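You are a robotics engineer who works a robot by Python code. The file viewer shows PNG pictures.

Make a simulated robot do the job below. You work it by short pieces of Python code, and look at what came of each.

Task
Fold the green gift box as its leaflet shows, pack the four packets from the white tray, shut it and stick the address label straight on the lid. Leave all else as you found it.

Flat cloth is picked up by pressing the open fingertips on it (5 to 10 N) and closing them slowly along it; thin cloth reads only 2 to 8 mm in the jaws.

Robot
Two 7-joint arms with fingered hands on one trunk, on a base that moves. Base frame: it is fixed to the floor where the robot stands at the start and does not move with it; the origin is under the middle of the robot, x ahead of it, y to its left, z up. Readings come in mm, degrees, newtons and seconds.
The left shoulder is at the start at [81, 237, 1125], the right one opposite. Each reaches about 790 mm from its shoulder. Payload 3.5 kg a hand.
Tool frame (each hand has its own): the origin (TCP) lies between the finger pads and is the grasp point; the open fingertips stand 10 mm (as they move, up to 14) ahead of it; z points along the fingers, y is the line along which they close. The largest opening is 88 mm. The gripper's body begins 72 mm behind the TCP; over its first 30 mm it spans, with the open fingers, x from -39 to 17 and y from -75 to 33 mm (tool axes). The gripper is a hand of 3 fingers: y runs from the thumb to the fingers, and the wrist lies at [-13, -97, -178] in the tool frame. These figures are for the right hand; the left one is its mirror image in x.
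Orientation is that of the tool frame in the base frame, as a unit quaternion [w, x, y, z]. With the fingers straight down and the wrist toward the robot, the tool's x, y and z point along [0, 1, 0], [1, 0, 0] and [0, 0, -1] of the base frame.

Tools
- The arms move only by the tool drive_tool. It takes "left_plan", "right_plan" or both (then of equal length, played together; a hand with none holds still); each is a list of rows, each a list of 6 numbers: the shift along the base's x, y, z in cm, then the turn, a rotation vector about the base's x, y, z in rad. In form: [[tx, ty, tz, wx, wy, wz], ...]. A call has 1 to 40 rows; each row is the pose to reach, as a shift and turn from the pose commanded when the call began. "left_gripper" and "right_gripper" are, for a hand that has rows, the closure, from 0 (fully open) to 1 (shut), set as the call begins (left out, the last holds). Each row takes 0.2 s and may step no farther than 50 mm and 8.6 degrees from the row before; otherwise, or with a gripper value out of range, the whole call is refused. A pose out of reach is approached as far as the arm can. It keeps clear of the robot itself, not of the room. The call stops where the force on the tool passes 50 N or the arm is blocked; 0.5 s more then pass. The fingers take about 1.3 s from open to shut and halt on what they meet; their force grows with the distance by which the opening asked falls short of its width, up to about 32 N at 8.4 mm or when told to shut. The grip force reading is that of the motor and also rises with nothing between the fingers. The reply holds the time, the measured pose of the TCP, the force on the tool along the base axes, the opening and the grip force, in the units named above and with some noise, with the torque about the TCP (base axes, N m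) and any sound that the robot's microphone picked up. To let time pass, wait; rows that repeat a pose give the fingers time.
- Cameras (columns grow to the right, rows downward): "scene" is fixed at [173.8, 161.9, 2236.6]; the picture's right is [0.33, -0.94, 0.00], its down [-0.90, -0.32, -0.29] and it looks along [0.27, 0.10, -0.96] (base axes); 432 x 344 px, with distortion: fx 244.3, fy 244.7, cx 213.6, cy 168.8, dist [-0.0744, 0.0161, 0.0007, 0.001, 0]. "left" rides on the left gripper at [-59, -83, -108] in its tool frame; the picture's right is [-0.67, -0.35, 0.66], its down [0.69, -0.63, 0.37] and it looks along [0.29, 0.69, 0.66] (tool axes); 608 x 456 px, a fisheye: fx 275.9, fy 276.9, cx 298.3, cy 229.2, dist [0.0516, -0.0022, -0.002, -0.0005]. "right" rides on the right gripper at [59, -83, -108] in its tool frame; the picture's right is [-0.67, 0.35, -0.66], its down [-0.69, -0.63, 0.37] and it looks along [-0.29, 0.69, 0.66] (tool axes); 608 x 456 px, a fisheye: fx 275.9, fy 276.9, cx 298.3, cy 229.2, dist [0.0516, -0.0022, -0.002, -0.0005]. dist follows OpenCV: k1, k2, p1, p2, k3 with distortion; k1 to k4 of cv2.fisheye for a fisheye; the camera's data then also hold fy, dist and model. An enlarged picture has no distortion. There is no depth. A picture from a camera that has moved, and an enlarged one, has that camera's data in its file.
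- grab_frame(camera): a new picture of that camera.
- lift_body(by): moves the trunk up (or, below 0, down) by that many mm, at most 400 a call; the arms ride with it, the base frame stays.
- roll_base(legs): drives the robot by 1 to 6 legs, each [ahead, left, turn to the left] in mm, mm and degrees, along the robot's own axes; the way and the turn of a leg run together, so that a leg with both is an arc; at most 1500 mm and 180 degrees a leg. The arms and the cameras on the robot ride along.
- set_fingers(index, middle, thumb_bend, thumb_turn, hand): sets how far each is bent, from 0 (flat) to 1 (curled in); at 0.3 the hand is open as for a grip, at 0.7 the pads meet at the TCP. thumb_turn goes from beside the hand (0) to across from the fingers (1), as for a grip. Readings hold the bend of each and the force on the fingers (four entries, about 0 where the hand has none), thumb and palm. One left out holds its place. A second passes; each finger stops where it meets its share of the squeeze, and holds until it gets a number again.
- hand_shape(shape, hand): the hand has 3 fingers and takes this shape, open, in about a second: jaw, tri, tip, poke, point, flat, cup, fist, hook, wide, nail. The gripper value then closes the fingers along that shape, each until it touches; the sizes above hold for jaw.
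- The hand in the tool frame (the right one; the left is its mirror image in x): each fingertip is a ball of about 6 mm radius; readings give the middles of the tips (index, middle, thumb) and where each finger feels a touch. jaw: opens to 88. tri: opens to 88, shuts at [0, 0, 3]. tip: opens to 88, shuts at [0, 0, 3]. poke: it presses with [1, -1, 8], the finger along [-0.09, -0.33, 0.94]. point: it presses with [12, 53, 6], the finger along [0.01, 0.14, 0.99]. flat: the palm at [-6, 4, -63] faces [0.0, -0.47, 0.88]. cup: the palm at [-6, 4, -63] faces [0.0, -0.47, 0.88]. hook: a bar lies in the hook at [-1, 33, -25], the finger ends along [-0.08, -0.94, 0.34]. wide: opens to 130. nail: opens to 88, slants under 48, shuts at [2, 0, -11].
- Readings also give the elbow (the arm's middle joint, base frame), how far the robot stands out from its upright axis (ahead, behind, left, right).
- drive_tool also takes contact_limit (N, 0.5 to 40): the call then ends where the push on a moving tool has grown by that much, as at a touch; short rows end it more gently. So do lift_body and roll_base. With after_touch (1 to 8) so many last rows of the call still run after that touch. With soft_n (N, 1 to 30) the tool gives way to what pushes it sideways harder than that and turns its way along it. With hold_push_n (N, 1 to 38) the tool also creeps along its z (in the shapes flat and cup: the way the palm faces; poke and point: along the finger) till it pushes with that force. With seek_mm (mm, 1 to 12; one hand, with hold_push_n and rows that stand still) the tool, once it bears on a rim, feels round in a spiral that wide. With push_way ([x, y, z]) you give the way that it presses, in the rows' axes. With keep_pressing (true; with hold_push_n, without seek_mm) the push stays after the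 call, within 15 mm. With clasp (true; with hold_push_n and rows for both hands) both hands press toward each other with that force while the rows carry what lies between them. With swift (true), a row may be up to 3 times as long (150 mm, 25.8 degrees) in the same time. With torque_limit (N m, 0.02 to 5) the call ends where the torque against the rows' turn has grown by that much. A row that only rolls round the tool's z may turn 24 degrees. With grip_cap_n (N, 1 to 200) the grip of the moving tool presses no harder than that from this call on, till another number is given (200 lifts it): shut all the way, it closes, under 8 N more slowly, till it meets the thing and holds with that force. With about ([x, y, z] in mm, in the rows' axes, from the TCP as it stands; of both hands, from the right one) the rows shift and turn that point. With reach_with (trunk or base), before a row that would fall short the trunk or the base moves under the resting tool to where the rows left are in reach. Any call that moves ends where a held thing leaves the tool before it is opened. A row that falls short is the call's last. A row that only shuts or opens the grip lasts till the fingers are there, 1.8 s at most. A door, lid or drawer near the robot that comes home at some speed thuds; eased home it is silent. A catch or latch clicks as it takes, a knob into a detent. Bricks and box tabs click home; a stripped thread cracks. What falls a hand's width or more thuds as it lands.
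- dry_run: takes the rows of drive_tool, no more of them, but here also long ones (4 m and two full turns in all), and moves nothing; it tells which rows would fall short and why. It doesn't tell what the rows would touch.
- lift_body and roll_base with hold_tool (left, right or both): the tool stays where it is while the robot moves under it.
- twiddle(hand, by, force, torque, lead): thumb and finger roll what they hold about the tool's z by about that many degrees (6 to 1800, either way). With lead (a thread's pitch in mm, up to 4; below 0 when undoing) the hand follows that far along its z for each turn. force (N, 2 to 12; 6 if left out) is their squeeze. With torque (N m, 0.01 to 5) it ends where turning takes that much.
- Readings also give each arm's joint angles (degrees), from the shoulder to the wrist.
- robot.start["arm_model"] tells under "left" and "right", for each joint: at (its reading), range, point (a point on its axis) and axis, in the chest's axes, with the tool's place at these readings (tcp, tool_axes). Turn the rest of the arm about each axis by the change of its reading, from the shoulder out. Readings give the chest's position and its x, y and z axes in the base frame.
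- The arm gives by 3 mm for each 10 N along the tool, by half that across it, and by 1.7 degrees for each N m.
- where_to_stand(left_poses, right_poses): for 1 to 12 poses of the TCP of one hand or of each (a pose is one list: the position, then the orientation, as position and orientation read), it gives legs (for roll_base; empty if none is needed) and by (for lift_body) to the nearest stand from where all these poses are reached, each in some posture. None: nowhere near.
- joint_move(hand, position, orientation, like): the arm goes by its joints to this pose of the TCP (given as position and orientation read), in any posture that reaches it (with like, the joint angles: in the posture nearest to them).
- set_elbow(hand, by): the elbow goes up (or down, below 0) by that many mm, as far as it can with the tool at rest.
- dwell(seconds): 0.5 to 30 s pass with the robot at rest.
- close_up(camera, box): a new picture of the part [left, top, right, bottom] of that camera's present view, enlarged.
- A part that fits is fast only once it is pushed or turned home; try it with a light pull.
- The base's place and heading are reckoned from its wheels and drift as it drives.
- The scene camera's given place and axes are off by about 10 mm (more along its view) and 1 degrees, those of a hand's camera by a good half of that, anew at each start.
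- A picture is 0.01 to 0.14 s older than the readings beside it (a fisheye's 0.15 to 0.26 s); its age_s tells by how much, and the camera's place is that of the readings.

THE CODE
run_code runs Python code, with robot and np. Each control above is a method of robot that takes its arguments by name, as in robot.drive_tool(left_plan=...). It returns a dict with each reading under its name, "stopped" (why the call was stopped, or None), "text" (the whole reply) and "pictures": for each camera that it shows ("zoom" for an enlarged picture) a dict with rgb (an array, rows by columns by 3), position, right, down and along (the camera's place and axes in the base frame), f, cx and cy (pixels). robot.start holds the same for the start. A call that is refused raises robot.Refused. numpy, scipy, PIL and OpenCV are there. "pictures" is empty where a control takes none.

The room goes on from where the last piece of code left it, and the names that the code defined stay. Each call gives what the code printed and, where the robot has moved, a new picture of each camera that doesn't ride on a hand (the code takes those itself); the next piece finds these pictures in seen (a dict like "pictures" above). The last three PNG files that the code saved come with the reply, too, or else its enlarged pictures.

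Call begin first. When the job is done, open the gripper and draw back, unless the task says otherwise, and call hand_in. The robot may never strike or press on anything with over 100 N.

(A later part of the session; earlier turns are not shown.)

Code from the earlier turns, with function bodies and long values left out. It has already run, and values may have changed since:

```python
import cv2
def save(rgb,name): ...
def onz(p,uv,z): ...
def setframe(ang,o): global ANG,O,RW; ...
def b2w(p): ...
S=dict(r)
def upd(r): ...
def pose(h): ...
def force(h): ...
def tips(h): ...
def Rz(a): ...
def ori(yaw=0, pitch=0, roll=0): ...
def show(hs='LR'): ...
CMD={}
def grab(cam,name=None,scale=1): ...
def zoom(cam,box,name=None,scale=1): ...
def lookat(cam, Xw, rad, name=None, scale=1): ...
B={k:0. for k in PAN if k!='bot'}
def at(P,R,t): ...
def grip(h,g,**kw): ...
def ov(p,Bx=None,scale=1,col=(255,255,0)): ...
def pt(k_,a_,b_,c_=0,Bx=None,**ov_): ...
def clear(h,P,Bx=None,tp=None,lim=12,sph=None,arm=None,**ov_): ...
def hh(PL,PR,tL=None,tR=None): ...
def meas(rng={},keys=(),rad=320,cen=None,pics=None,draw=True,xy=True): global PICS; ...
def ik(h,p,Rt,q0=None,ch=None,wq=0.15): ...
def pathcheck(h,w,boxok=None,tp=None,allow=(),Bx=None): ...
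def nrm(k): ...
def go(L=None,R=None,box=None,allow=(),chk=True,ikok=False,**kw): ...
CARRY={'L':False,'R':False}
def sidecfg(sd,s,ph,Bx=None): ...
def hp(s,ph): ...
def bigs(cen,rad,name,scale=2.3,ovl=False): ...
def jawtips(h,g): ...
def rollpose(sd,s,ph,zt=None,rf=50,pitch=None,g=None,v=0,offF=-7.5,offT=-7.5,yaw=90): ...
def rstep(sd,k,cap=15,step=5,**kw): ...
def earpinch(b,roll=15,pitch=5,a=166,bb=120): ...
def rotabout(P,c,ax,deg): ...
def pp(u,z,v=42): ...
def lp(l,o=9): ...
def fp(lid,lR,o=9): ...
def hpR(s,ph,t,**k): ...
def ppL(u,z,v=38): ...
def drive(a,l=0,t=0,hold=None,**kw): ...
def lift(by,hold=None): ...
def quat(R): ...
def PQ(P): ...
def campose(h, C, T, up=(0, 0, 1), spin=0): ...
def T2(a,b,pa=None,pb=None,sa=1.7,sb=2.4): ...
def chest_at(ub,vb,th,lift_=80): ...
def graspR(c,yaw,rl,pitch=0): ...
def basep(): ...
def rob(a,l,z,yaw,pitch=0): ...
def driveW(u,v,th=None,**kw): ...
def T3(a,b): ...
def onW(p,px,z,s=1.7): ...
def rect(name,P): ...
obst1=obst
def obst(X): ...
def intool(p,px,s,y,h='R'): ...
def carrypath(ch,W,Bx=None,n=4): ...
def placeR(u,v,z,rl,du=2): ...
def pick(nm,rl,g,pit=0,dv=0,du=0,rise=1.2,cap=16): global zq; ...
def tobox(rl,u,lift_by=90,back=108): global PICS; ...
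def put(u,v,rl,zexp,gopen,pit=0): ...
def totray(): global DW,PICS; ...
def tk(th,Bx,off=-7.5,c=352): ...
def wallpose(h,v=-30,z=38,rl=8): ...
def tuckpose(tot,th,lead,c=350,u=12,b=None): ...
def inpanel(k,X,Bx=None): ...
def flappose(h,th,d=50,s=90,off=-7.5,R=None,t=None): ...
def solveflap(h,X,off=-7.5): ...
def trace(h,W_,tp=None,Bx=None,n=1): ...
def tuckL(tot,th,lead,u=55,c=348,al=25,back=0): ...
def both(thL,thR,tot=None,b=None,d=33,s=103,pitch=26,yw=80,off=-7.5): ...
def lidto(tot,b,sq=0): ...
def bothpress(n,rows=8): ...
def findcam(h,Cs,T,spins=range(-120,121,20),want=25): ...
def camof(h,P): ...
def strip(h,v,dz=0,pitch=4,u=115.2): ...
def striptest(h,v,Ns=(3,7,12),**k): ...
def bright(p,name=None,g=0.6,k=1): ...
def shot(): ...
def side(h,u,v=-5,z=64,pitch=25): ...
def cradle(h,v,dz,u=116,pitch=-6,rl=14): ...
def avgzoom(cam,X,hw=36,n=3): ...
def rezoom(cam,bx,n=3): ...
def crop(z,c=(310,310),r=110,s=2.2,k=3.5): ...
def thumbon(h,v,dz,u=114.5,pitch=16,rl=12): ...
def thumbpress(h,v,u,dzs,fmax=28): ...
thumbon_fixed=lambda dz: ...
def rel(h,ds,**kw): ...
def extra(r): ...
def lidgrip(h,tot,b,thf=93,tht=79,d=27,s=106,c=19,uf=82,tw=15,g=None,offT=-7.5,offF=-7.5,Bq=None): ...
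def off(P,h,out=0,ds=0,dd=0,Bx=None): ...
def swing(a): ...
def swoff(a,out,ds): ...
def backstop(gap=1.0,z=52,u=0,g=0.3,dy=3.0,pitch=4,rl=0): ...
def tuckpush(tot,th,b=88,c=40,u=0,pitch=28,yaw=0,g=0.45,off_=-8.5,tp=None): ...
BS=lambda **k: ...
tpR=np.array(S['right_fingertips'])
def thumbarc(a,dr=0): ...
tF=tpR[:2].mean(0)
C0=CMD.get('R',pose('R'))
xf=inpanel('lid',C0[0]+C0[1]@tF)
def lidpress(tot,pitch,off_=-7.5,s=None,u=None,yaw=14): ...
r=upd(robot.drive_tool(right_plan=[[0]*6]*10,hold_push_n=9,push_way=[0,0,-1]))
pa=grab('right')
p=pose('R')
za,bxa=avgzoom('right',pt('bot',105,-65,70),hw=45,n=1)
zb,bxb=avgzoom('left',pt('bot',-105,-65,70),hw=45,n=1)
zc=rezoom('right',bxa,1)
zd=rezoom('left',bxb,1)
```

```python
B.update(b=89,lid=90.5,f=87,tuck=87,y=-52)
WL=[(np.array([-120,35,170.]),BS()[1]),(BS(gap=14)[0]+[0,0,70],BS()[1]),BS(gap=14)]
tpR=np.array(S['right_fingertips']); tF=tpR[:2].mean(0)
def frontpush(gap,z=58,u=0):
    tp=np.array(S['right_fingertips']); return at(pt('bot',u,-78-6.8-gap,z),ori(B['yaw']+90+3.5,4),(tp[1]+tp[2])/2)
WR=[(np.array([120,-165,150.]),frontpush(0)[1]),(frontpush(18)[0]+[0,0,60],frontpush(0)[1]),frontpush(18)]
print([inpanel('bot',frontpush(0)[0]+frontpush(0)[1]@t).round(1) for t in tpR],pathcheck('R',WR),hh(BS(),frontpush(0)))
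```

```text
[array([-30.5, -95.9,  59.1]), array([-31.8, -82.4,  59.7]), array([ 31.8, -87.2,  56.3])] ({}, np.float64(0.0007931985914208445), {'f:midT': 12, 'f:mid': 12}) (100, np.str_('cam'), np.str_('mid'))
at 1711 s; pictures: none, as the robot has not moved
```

```python
def frontpush(gap,z=58,u=0):
    tp=np.array(S['right_fingertips']); return at(pt('bot',u,-78-6.8-gap,z),ori(B['yaw']+90+7.5,4),(tp[1]+tp[2])/2)
print([inpanel('bot',frontpush(0)[0]+frontpush(0)[1]@t).round(1) for t in tpR])
WR=[(np.array([120,-165,150.]),frontpush(0)[1]),(frontpush(18)[0]+[0,0,60],frontpush(0)[1]),frontpush(18)]
go(L=WL,R=WR,step=20,hold=2,quiet=True)
for gp in (6,4,2.5,1,0,-1,-2,-3):
    go(L=BS(gap=gp),R=frontpush(gp+1.5),step=3,hold=3,box=True,quiet=True)
    fl=RW.T@np.array(S['left_mean force']); fr=RW.T@np.array(S['right_mean force']); print(gp,fl.round(1),fr.round(1),inpanel('bot',tips('L')[0])[1].round(1),inpanel('bot',tips('R')[1])[1].round(1))
    if fl[1]-fr[1]>11: break
upd(robot.dwell(seconds=4))
go(L=BS(gap=14),R=frontpush(18),step=4,hold=1,box=True,quiet=True)
go(L=[WL[1],(np.array([-190,-30,150.]),ori(-86,25))],R=[WR[1],(np.array([190,-70,140.]),ori(80,28))],step=20,hold=3,quiet=True)
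meas({},['b','f','lid'],rad=200,draw=False)
zc=rezoom('right',bxa,1); zd=rezoom('left',bxb,1)
save(np.vstack([np.hstack([bright(za,k=1.3),bright(zc,k=1.3)]),np.hstack([bright(zb,k=1.2),bright(zd,k=1.2)])]),'a.png')
bigs(pt('bot',0,0,60),150,'b.png')
```

```text
[array([-29.7, -98. ,  59.1]), array([-31.9, -84.6,  59.7]), array([ 31.9, -85. ,  56.3])]
6 [-0.   0.1  0.2] [-0.3 -0.5  0.2] 88.2 -90.4
4 [-0.3  0.  -0.1] [ 0.4 -0.9 -0. ] 90.8 -91.3
2.5 [-0.  -0.1  0.4] [ 0.5 -0.8  0.2] 87.7 -88.8
1 [ 0.3  1.1 -0.1] [-0.1 -1.5  0.7] 86.2 -87.7
0 [ 0.2  2.8 -0.4] [ 0.1 -2.2  0.6] 86.8 -86.1
-1 [-0.4  3.2 -0.6] [ 0.3 -2.2  0.7] 85.8 -86.1
-2 [ 0.2  3.1 -0.7] [-0.2 -2.4 -0.3] 83.3 -86.6
-3 [-0.5  3.8 -0.2] [ 0.5 -3.3 -0.2] 84.0 -84.9
{'x': -1.0, 'y': -51.3, 'yaw': 2.4, 'b': 90.1, 'f': 90.3, 'lid': 89.2} n 1497 med 0.83
at 1736 s; pictures: scene, a.png, b.png
```

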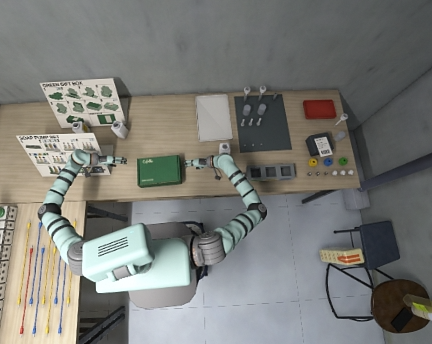

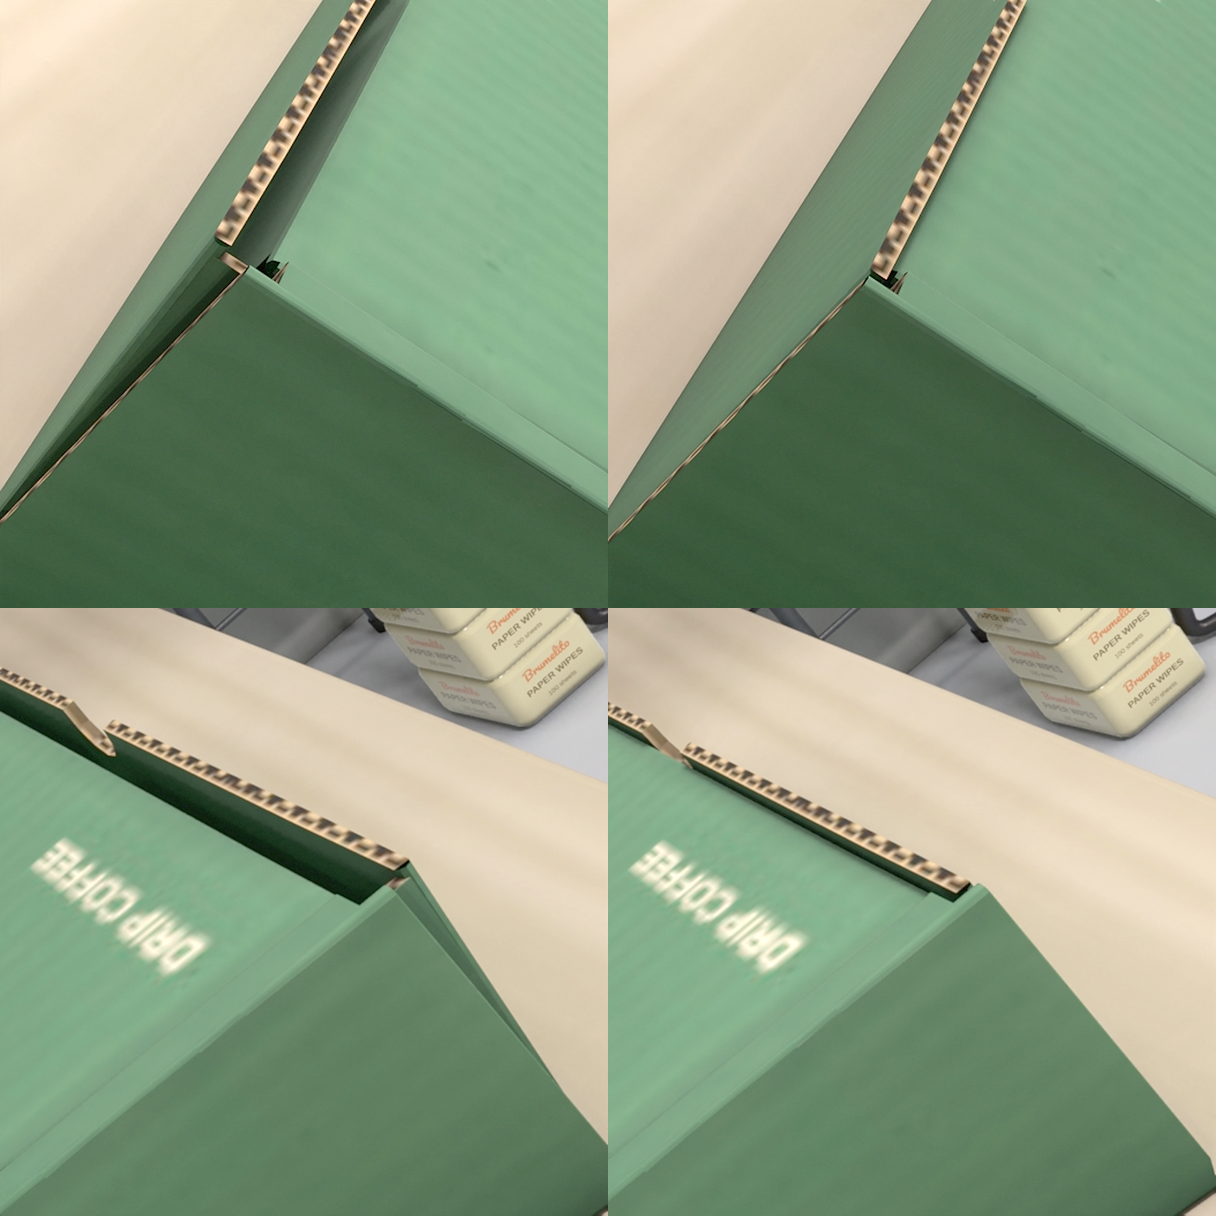

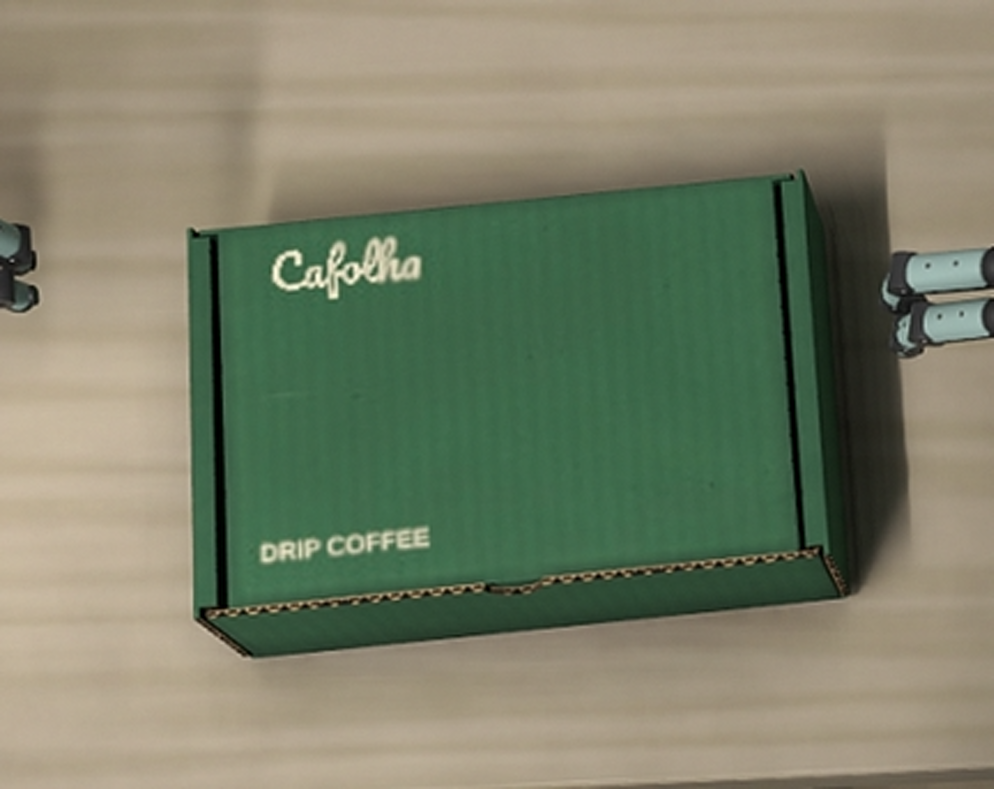

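```python
z=zoom('scene',[60,80,132,136],None,1); save(cv2.resize(z['rgb'],None,fx=2.4,fy=2.4,interpolation=cv2.INTER_CUBIC),'a.png')
z=zoom('scene',[290,112,368,182],None,1); save(cv2.resize(z['rgb'],None,fx=2.4,fy=2.4,interpolation=cv2.INTER_CUBIC),'b.png')
z=lookat('right',np.array([-370,330,90.]),190); save(cv2.resize(z['rgb'],None,fx=1.6,fy=1.6,interpolation=cv2.INTER_CUBIC),'c.png')
```

```text
at 1736 s; pictures: a.png, b.png, c.png
```

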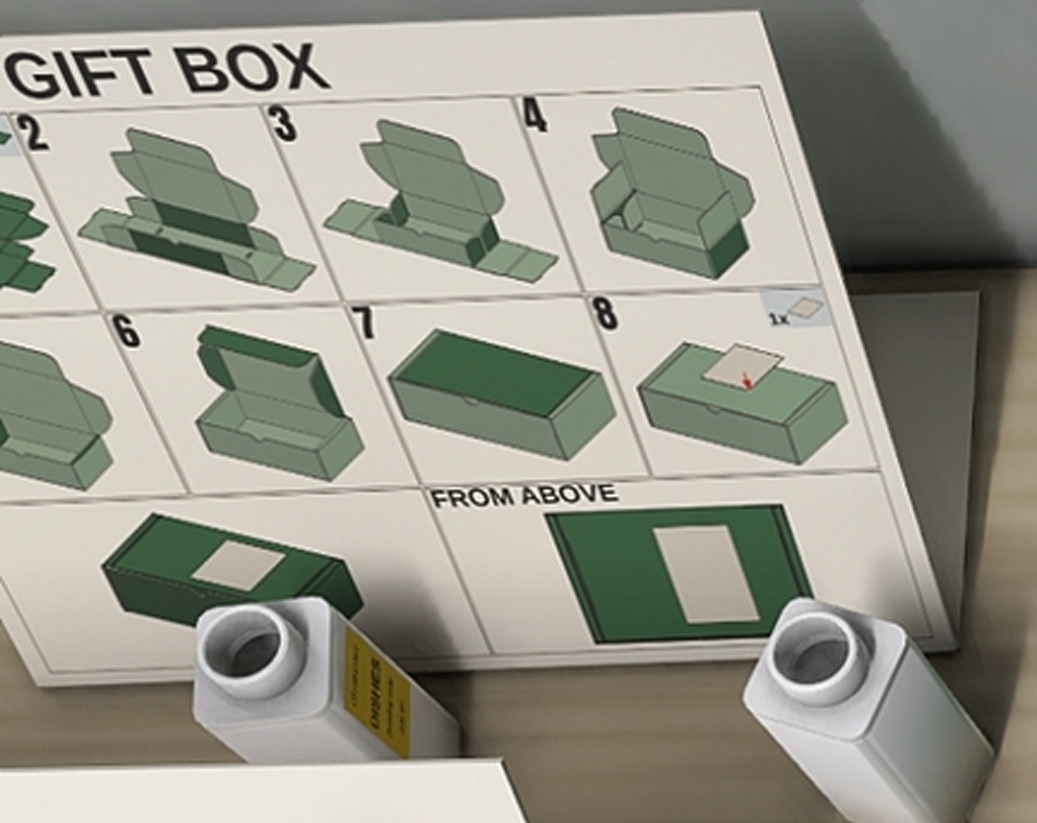

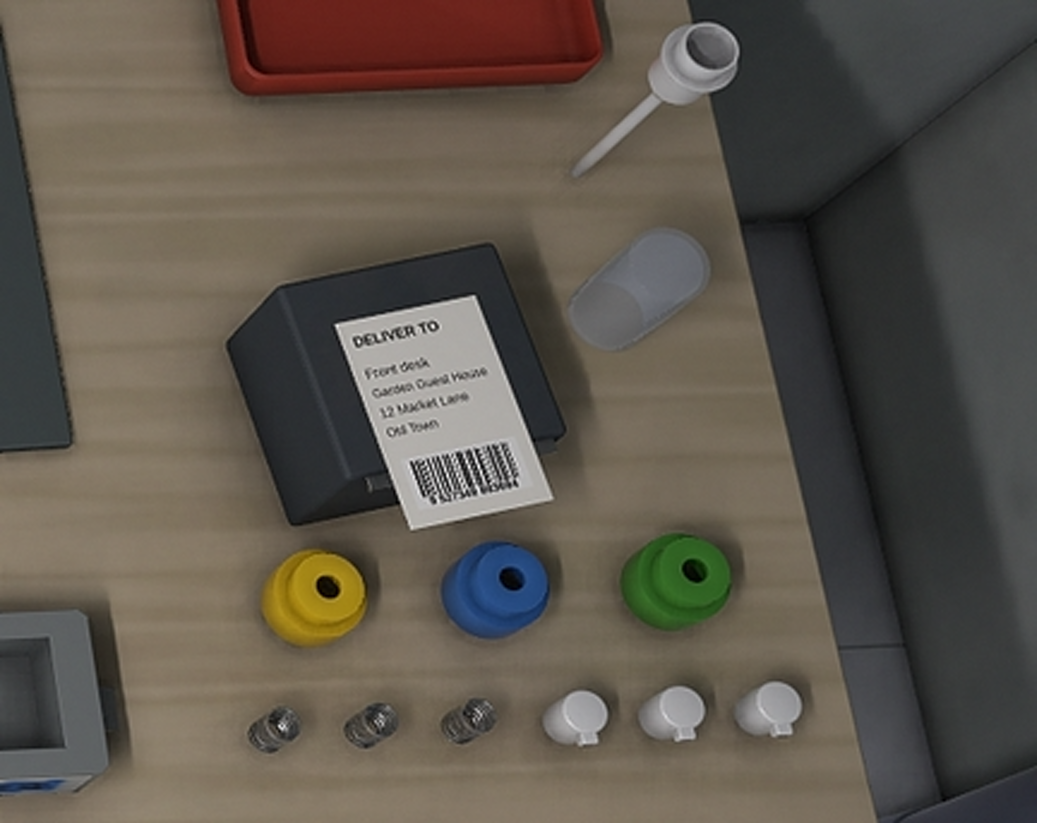

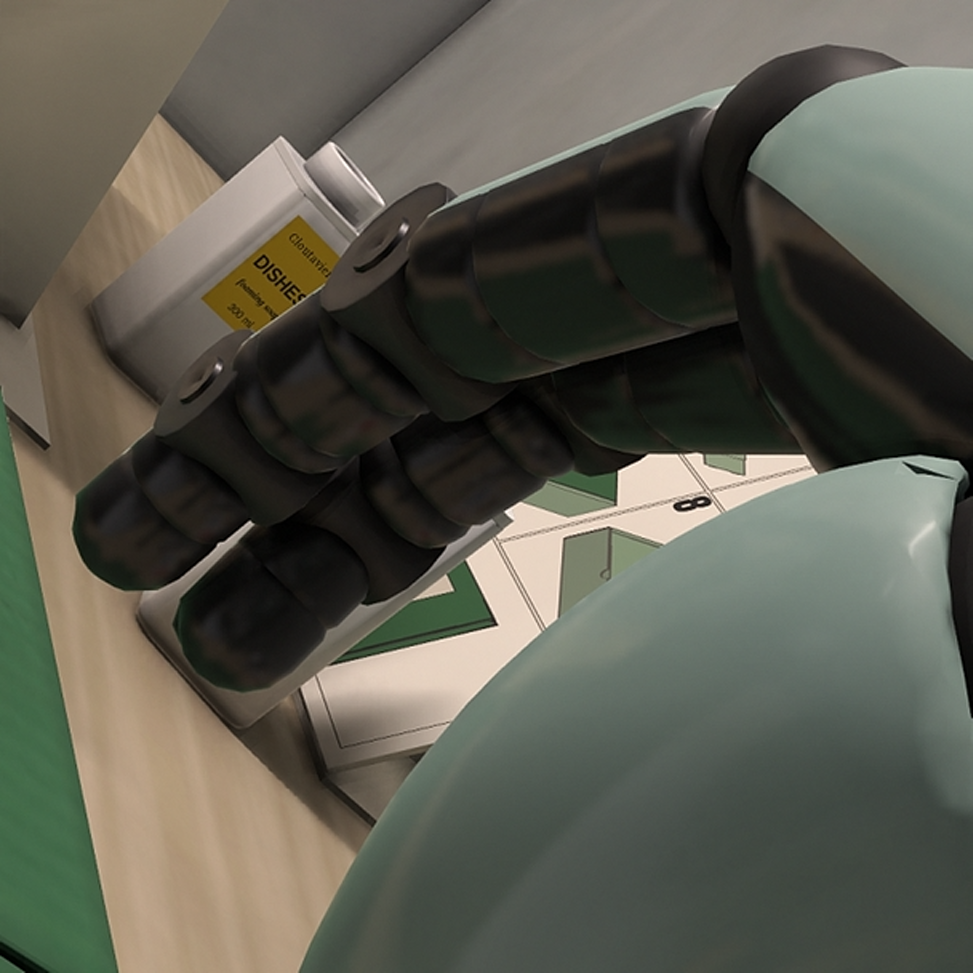

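```python
print(S['stands out'],basep())
ps=grab('scene')
def sW(px,z): return b2w(onz(ps,np.array(px,float),850+z))[0].round()
for n,px,z in (('wipes base',(322,254),-850),('wipes base2',(323,262),-850),('chair leg',(326,271),-850),('chair leg2',(338,316),-850),('table leg',(303,199),-850),('table corner',(360,188),0),('table back corner',(338,90),0)): print(n,sW(px,z))
zs=zoom('scene',[270,170,432,330],None,1); save(cv2.resize(bright(zs),None,fx=2.2,fy=2.2,interpolation=cv2.INTER_CUBIC),'a.png')
zs1=zoom('scene',[290,112,368,182],None,1)
for z in (60,80,100):
    P=[onW(zs1,q,z,2.4) for q in ((335,325),(475,295),(553,499),(410,530))]; rect('lab',P)
for n,q,z in (('yel',(326,586),35),('blue',(511,577),35),('green',(693,570),35),('spring',(283,717),25),('cap',(580,714),20),('cap3',(774,705),20),('beaker',(668,264),70),('pump',(712,45),150),('disp bl',(228,345),0),('disp fl',(290,523),0)): print(n,onW(zs1,q,z,2.4).round())
```

```text
[551.0, 256.0, 515.0, 539.0] (array([  23.84, -518.45]), 1.5499999999999972)
wipes base [1255. -619. -850.]
wipes base2 [1253. -687. -850.]
chair leg [1268. -763. -850.]
chair leg2 [ 1315. -1129.  -850.]
table leg [1155. -120. -850.]
table corner [1179. -201.    0.]
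table back corner [1185.  478.    0.]
lab [969.6  49.6  60. ] 77.3 115.2 9.8 9.3
lab [959.1  42.   80. ] 76.1 113.5 9.8 9.3
lab [948.5  34.4 100. ] 75.0 111.8 9.8 9.3
yel [905. -34.  35.]
blue [1001.  -33.   35.]
green [1096.  -34.   35.]
spring [875. -99.  25.]
cap [1031. -104.   20.]
cap3 [1132. -104.   20.]
beaker [1097.  121.   70.]
pump [1094.  204.  150.]
disp bl [892. 116.   0.]
disp fl [908.  13.   0.]
at 1736 s; pictures: a.png
```

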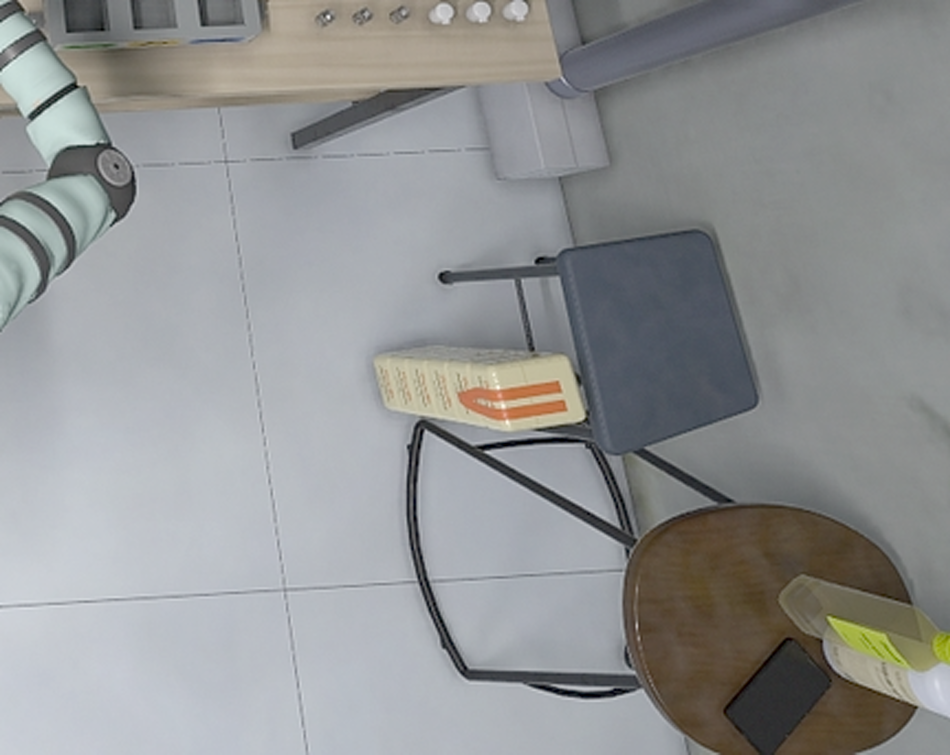

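```python
BOXP=dict(B); 
_obst1=obst1
def obst1(X):
    o=_obst1(X)
    def cyl(c,r,hh): return np.hypot(np.maximum(0,np.hypot(X[:,0]-c[0],X[:,1]-c[1])-r),np.maximum(0,X[:,2]-hh))
    o['caps']=np.min([cyl([u,-34],26,42) for u in (905,1001,1096)],axis=0)
    o['small']=np.min([cyl([u,-102],16,30) for u in (875,925,975,1031,1081,1132)],axis=0)
    o['beaker2']=cyl([1097,121],26,75); o['pump2']=cyl([1094,204],24,175)
    Y=(X-[955,72,0])@Rz(9.5); o['disp']=np.linalg.norm(np.maximum(0,np.maximum(np.array([-58,-55,0])-Y,Y-np.array([58,55,80]))),axis=1)
    return o
go(L=rob(380,170,290,-35,20),R=rob(380,-170,290,35,20),gL=0.3,gR=0.3,step=30,hold=1)
print(S['stands out'])
driveW(720,-560)
```

```text
L p [-156.1 -143.1  291. ] y [0.52 0.78 0.34] z [ 0.19  0.29 -0.94] F [-0.7  0.1  0.1] w 61.4 gf 0.1 ff [0.0, 0.0, 0.0, 0.0, 0.1, 0.1] el [-427. -399.  246.] q [  19   47   -5  144 -156   93  172]
R p [ 183.5 -135.   289.2] y [-0.56  0.76  0.34] z [-0.2   0.27 -0.94] F [ 0.7 -0.5 -0.4] w 60.4 gf 0.1 ff [0.0, 0.0, 0.1, 0.0, 0.1, 0.0] el [ 473. -373.  249.] q [ 19  47  -6 144  78 -92  49]
[429.0, 256.0, 525.0, 526.0]
base (array([ 692.95, -553.74]), 2.049999999999997)
at 1742 s; pictures: scene
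```

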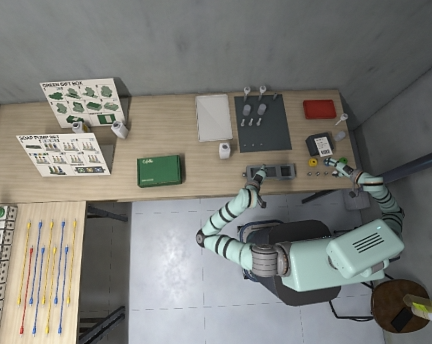

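```python
print(sW((362,187),-850),S['stands out'])
PRv=(np.array([975,-110,190.]),ori(12,25)); PLv=(np.array([760,-20,150.]),ori(-75,30))
print(pathcheck('R',PRv),pathcheck('L',[(np.array([660,-90,230.]),ori(-60,25)),PLv]))
go(R=PRv,L=[(np.array([660,-90,230.]),ori(-60,25)),PLv],gL=0,gR=0,step=25,hold=4)
c=np.array([960,35,75.])
zr1=lookat('right',c,95,'a.png',1.6); zl1=lookat('left',c,95,'b.png',1.6); save(grab('right')['rgb'],'c.png')
```

```text
[1759.  -38. -850.] [429.0, 259.0, 526.0, 525.0]
({}, np.float64(0.0006732220215899619), {}) ({}, np.float64(0.0020832273470924338), {})
L p [761.5 -21.  151.6] y [0.84 0.22 0.5 ] z [ 0.48  0.13 -0.87] F [ 0.6  0.8 -0.4] w 82.0 gf 0.1 ff [0.1, 0.1, 0.0, 0.0, 0.1, 0.1] el [ 446. -302.  240.] q [  47    8  -28   64 -116   61  106]
R p [ 976.8 -109.2  188.5] y [-0.19  0.88  0.43] z [-0.09  0.42 -0.91] F [-1.1  0.3 -0.2] w 87.0 gf 0.0 ff [0.1, 0.0, 0.0, 0.1, 0.0, 0.0] el [1102. -516.  184.] q [ -2  34   5 129  50 -69  29]
at 1747 s; pictures: scene, a.png, b.png, c.png
```

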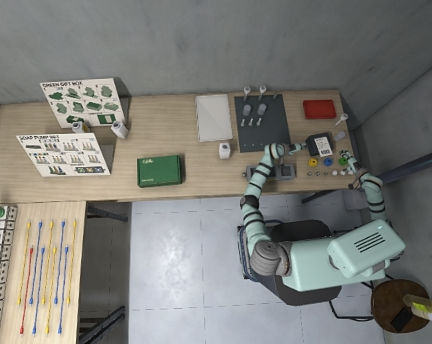

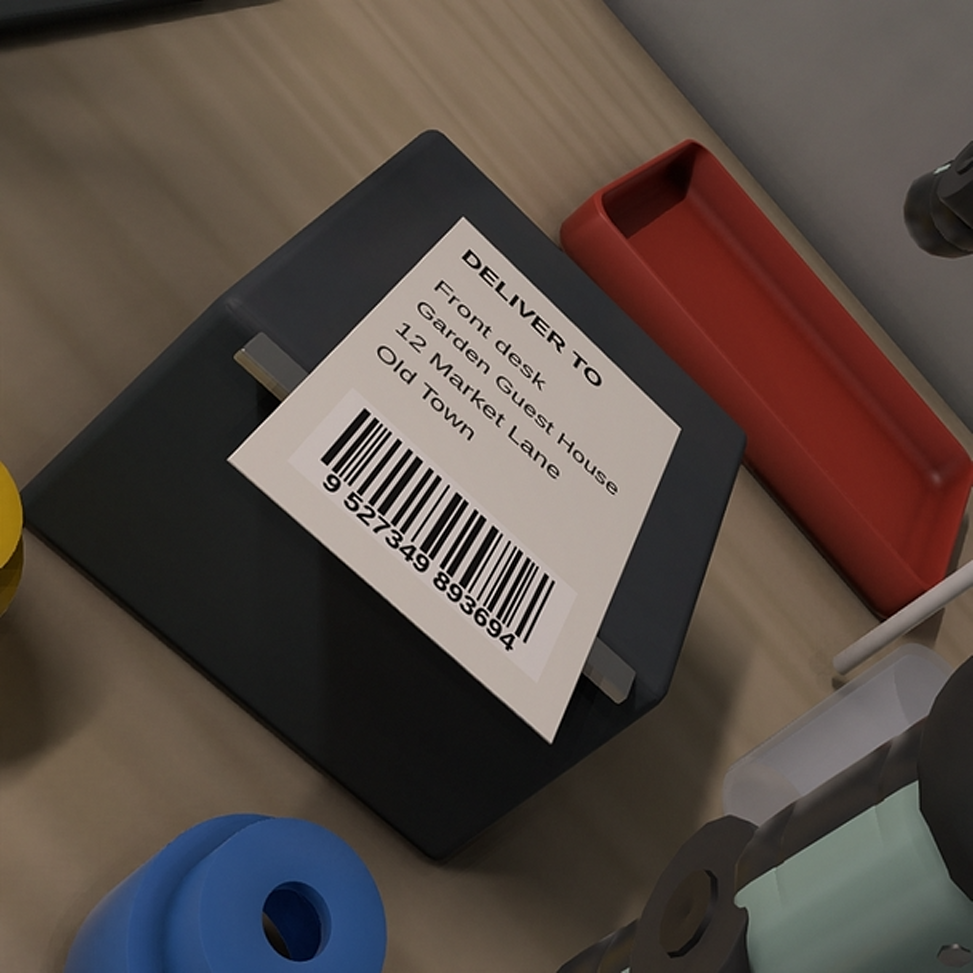

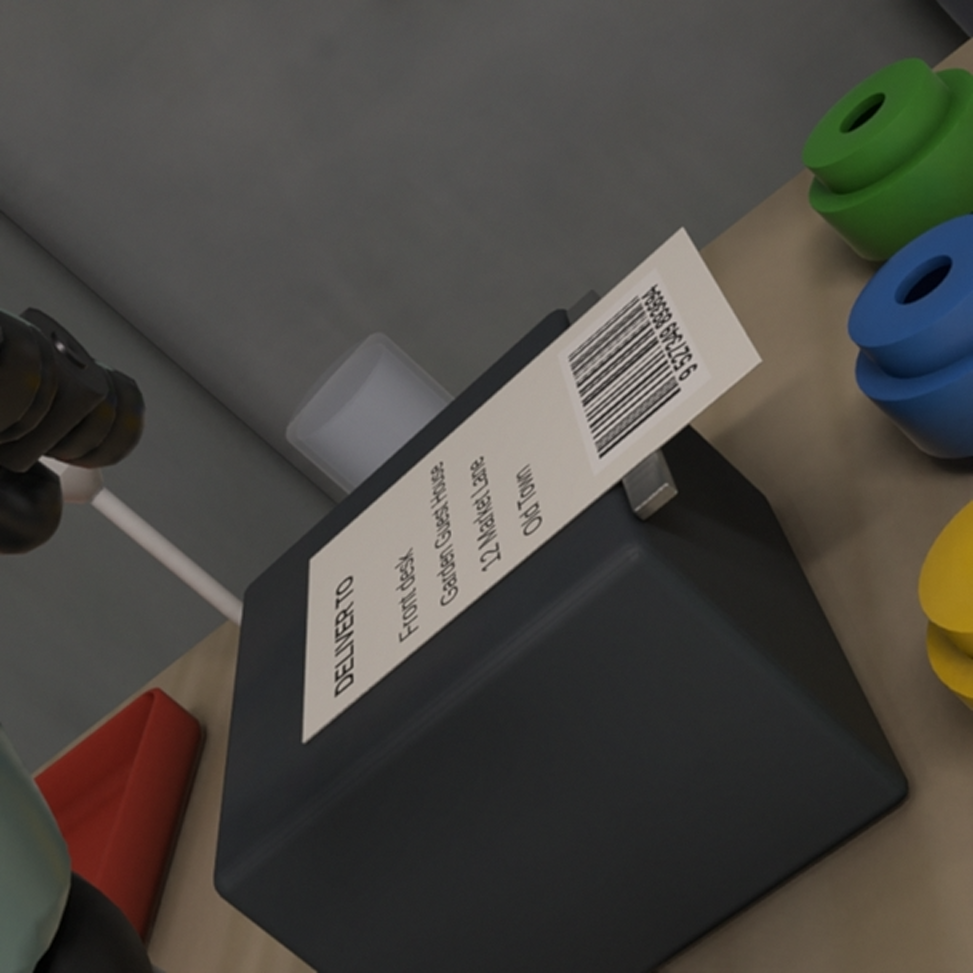

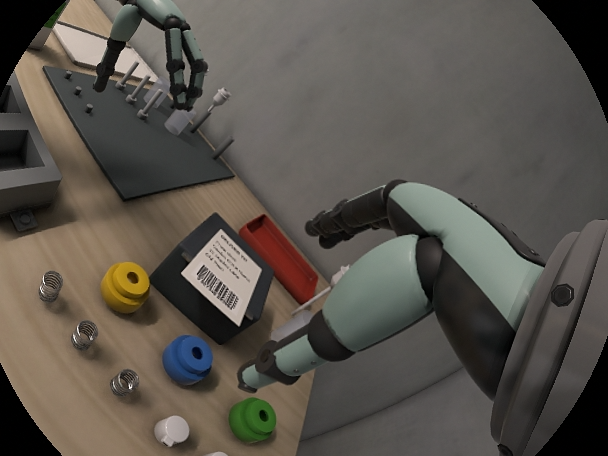

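```python
def TT(a,b): return T2(a,b,zr1,zl1,1.6,1.6)
pts={'BL':((462,217),(303,742)),'BR':((681,429),(309,560)),'FR':((553,744),(683,228)),'FL':((227,460),(762,360)),
 'barL':((234,355),(677,492)),'dispTopFL':((220,303),(634,552)),'dispTopBL':((430,131),(218,886)),'dispBotFL':((22,512),(906,788)),'blue':((296,920),(924,279))}
LP={}
for k,(a,b) in pts.items():
    X,e=TT(a,b); LP[k]=X; print(k,X.round(1),np.round(e,1))
rect('lab',[LP[k] for k in ('BL','BR','FR','FL')])
ex=(LP['BR']-LP['BL']+LP['FR']-LP['FL'])/2; ey=(LP['BL']-LP['FL']+LP['BR']-LP['FR'])/2; print(ex,ey,np.linalg.norm(ex),np.linalg.norm(ey),np.degrees(np.arcsin(ey[2]/np.linalg.norm(ey))))
```

```text
BL [906.5  74.2  76.5] [0.4 0.4]
BR [981.9  85.2  76.4] [0.5 0.5]
FR [998.1 -27.4  75.9] [0.6 0.6]
FL [922.4 -38.5  76.2] [0.4 0.4]
barL [907.  -16.1  73.3] [0.6 0.6]
dispTopFL [897.1  -7.3  73.1] [0.4 0.4]
dispTopBL [882.5  96.4  74. ] [0.1 0.1]
dispBotFL [899.1  -7.6   2.5] [0.6 0.6]
blue [988.6 -56.2  37.5] [0.4 0.4]
lab [952.2  23.4  76.3] 76.4 113.8 8.3 8.1
[75.57 11.05 -0.15] [-16.05 112.63   0.43] 76.37245205388311 113.77044955457349 0.21474014438875427
at 1747 s; pictures: none, as the robot has not moved
```

```python
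pr=grab('right'); pl=grab('left')
LC=np.mean([LP[k] for k in ('BL','BR','FR','FL')],0); LY=8.2
DW=np.array([-12.,-22,0])
print(b2w(onz(pr,np.array([125,383.]),850+35))[0].round(),b2w(onz(pr,np.array([118,392.]),850+0))[0].round(),b2w(onz(pr,np.array([171,428.]),850+22))[0].round())
save(ov(pl,scale=1.6) if False else cv2.resize(pl['rgb'],None,fx=1.6,fy=1.6),'a.png')
def obst1(X):
    o=_obst1(X)
    def cyl(c,r,hh): return np.hypot(np.maximum(0,np.hypot(X[:,0]-c[0],X[:,1]-c[1])-r),np.maximum(0,X[:,2]-hh))
    o['caps']=np.min([cyl([u,-34],26,39) for u in (905,1001,1096)],axis=0)
    o['small']=np.min([cyl([u,-102],15,38) for u in (875,925,975,1031,1081,1132)],axis=0)
    o['beaker2']=cyl([1097,121],26,75); o['pump2']=cyl([1094,204],24,175)
    Y=(X+DW-LC)@Rz(LY); o['disp']=np.linalg.norm(np.maximum(0,np.maximum(np.array([-60,-33,-77])-Y,Y-np.array([60,84,-1]))),axis=1)
    return o
def labgrip(back=0,up=0,pitch=58,du=0,ins=11):
    return at(LC+Rz(LY)@[du,-56.9+ins-back,up],ori(LY,pitch),[-1,0,3])
for pitch in (52,58,64):
    for bk in (40,0):
        P=labgrip(bk,pitch=pitch); q,e,er,J=ik('R',*P,None); print(pitch,bk,q.round(),round(e),J[3].round(),clear('R',P,tp=jawtips('R',0.72),arm=J,lim=30))
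go(R=[labgrip(50,60),labgrip(40),labgrip(0)],dry=True)
```

```text
[ 958. -131.   35.] [ 962. -126.    0.] [1012. -126.   22.]
52 40 [-7. 21. -6. 98. 20.  2. -1.] 0 [1036. -543.  150.] {'caps:thT': 17, 'caps:th': 26}
52 0 [ 0. 20. -6. 92. 20.  1. -1.] 0 [1030. -504.  149.] {'disp:ixT': 10, 'disp:midT': 10, 'caps:thT': 19, 'disp:thT': 20, 'disp:ix': 23, 'disp:mid': 23, 'caps:th': 24}
58 40 [-7. 21. -7. 94. 16. 13. -3.] 0 [1035. -542.  150.] {'caps:thT': 16, 'caps:th': 23, 'small:th': 28, 'small:thT': 29}
58 0 [ 0. 20. -7. 87. 16. 13. -3.] 0 [1029. -503.  148.] {'disp:ixT': 11, 'disp:midT': 11, 'disp:thT': 18, 'caps:thT': 19, 'caps:th': 21, 'disp:mid': 24, 'disp:ix': 25, 'small:flange': 27, 'small:cam': 28}
64 40 [-6. 21. -8. 89. 12. 25. -5.] 0 [1032. -538.  148.] {'caps:thT': 15, 'caps:th': 21, 'small:th': 25, 'small:thT': 27, 'small:thb': 28, 'table:cam': 29}
64 0 [ 1. 20. -9. 82. 12. 25. -5.] 0 [1027. -498.  148.] {'disp:ixT': 12, 'disp:midT': 12, 'small:flange': 14, 'disp:thT': 16, 'caps:th': 18, 'caps:thT': 18, 'small:cam': 20, 'disp:ix': 26, 'disp:mid': 26, 'table:wrist': 27, 'caps:thb': 28, 'table:cam': 29, 'table:fore': 29}
every row is in reach
right fingertips at the last pose, as now bent (base frame): [[867.0, -302.0, 966.0], [876.0, -314.0, 968.0], [824.0, -334.0, 884.0]]
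at 1747 s; pictures: scene, a.png
```

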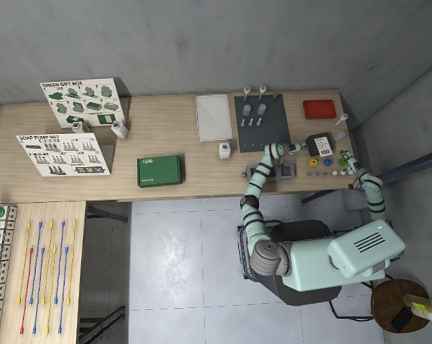

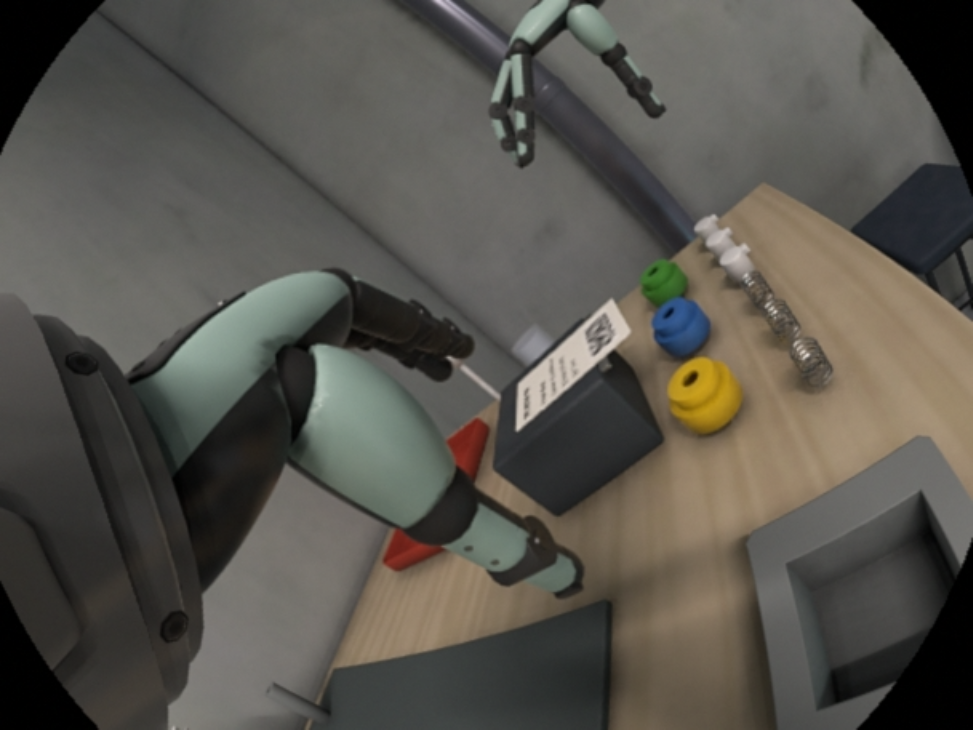

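```python
grip('R',0.72)
go(R=[labgrip(50,70,pitch=45),labgrip(36,15,pitch=60),labgrip(30,0,pitch=60)],step=15,hold=3)
lookat('left',LC+[10,-70,0],80,'a.png',1.5); lookat('right',pose('R')[0]+[0,15,0],60,'b.png',1.5)
print([((t-LC)@Rz(LY)).round(1) for t in tips('R')])
```

```text
R tips [[5.3, 18.2, 2.9], [-8.8, 17.7, 2.7], [-0.2, -19.3, 1.3]] [0.59, 0.59, 0.58, 1.0] 26.0
R p [961.5 -55.2  78.8] y [-0.07  0.49  0.87] z [-0.13  0.86 -0.5 ] F [-0.2 -0.6  0.1] w 25.9 gf 0.0 ff [0.0, 0.0, 0.0, 0.0, 0.0, 0.0] el [1034. -534.  147.] q [-5 21 -8 91 15 18 -4]
[array([ -7.4, -67.5,  16.9]), array([  6.9, -67.3,  17.8]), array([ -1.9, -87.5, -14.9])]
at 1753 s; pictures: scene, a.png, b.png
```

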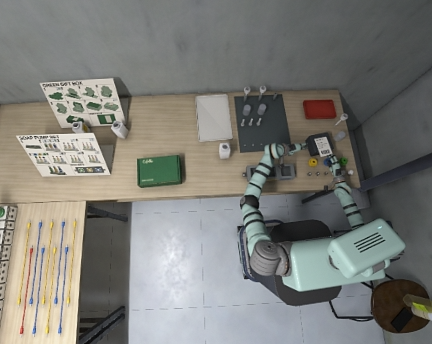

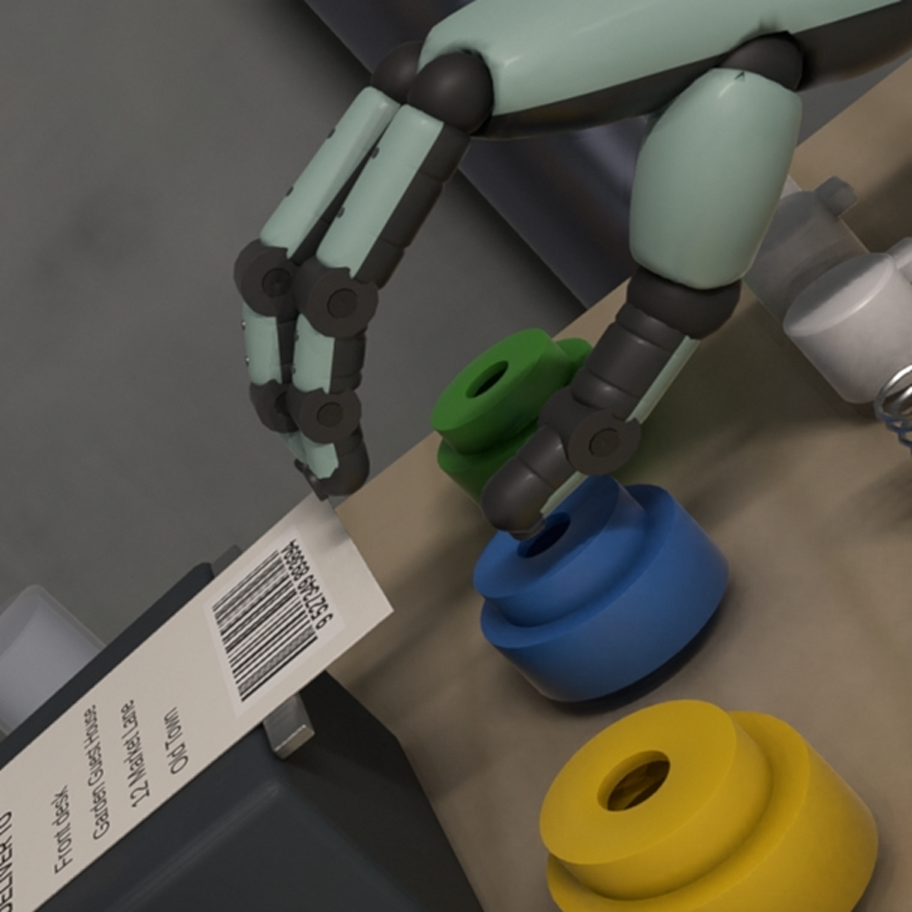

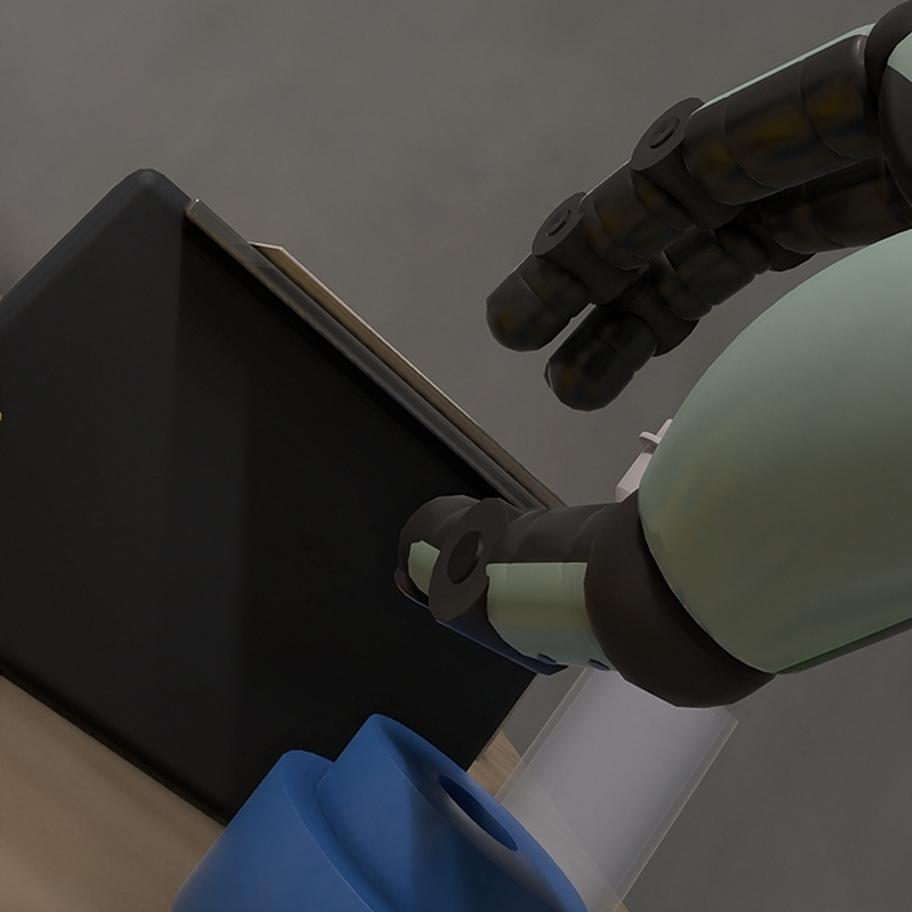

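```python
go(R=labgrip(0,-0.7,pitch=60,ins=14),step=6,hold=2,allow=('disp',),quiet=True); print(force('R'))
grip('R',0.9,allow=('disp',),grip_cap_n=10)
print([((t-LC)@Rz(LY)).round(1) for t in tips('R')])
lookat('right',pose('R')[0]+[0,5,0],45,'c.png',1.3)
grip('R',1.0,allow=('disp',),grip_cap_n=10); CARRY['R']=True; show('R')
print([((t-LC)@Rz(LY)).round(1) for t in tips('R')])
lookat('left',LC+[0,-25,0],95,'a.png',1.5); lookat('right',pose('R')[0]+[0,5,0],45,'b.png',1.3)
```

```text
[0.19 0.46 1.3 ]
R tips [[4.6, 11.3, 4.2], [-9.2, 10.9, 2.3], [-0.7, -10.3, 3.0]] [0.65, 0.66, 0.66, 1.0] 9.0
[array([ -4.3, -36. ,   9.1]), array([  9.5, -37.8,   9.6]), array([  1. , -47.7,  -9.1])]
R tips [[5.0, 4.3, 3.6], [-9.1, 5.7, 3.2], [-0.8, -6.2, 2.7]] [0.68, 0.7, 0.71, 1.0] 0.0
R p [958.9 -21.4  78. ] y [-0.07  0.49  0.87] z [-0.13  0.86 -0.49] F [-0.3  0.6  0.6] w 0.0 gf 10.4 ff [9.8, 2.7, 0.1, 0.0, 12.0, 0.0] el [1029. -498.  149.] q [ 1 20 -8 85 15 18 -4]
[array([ -4.8, -40. ,   3.7]), array([  9.3, -39.7,   5.1]), array([  1., -46.,  -5.])]
at 1760 s; pictures: scene, c.png, a.png, b.png
```

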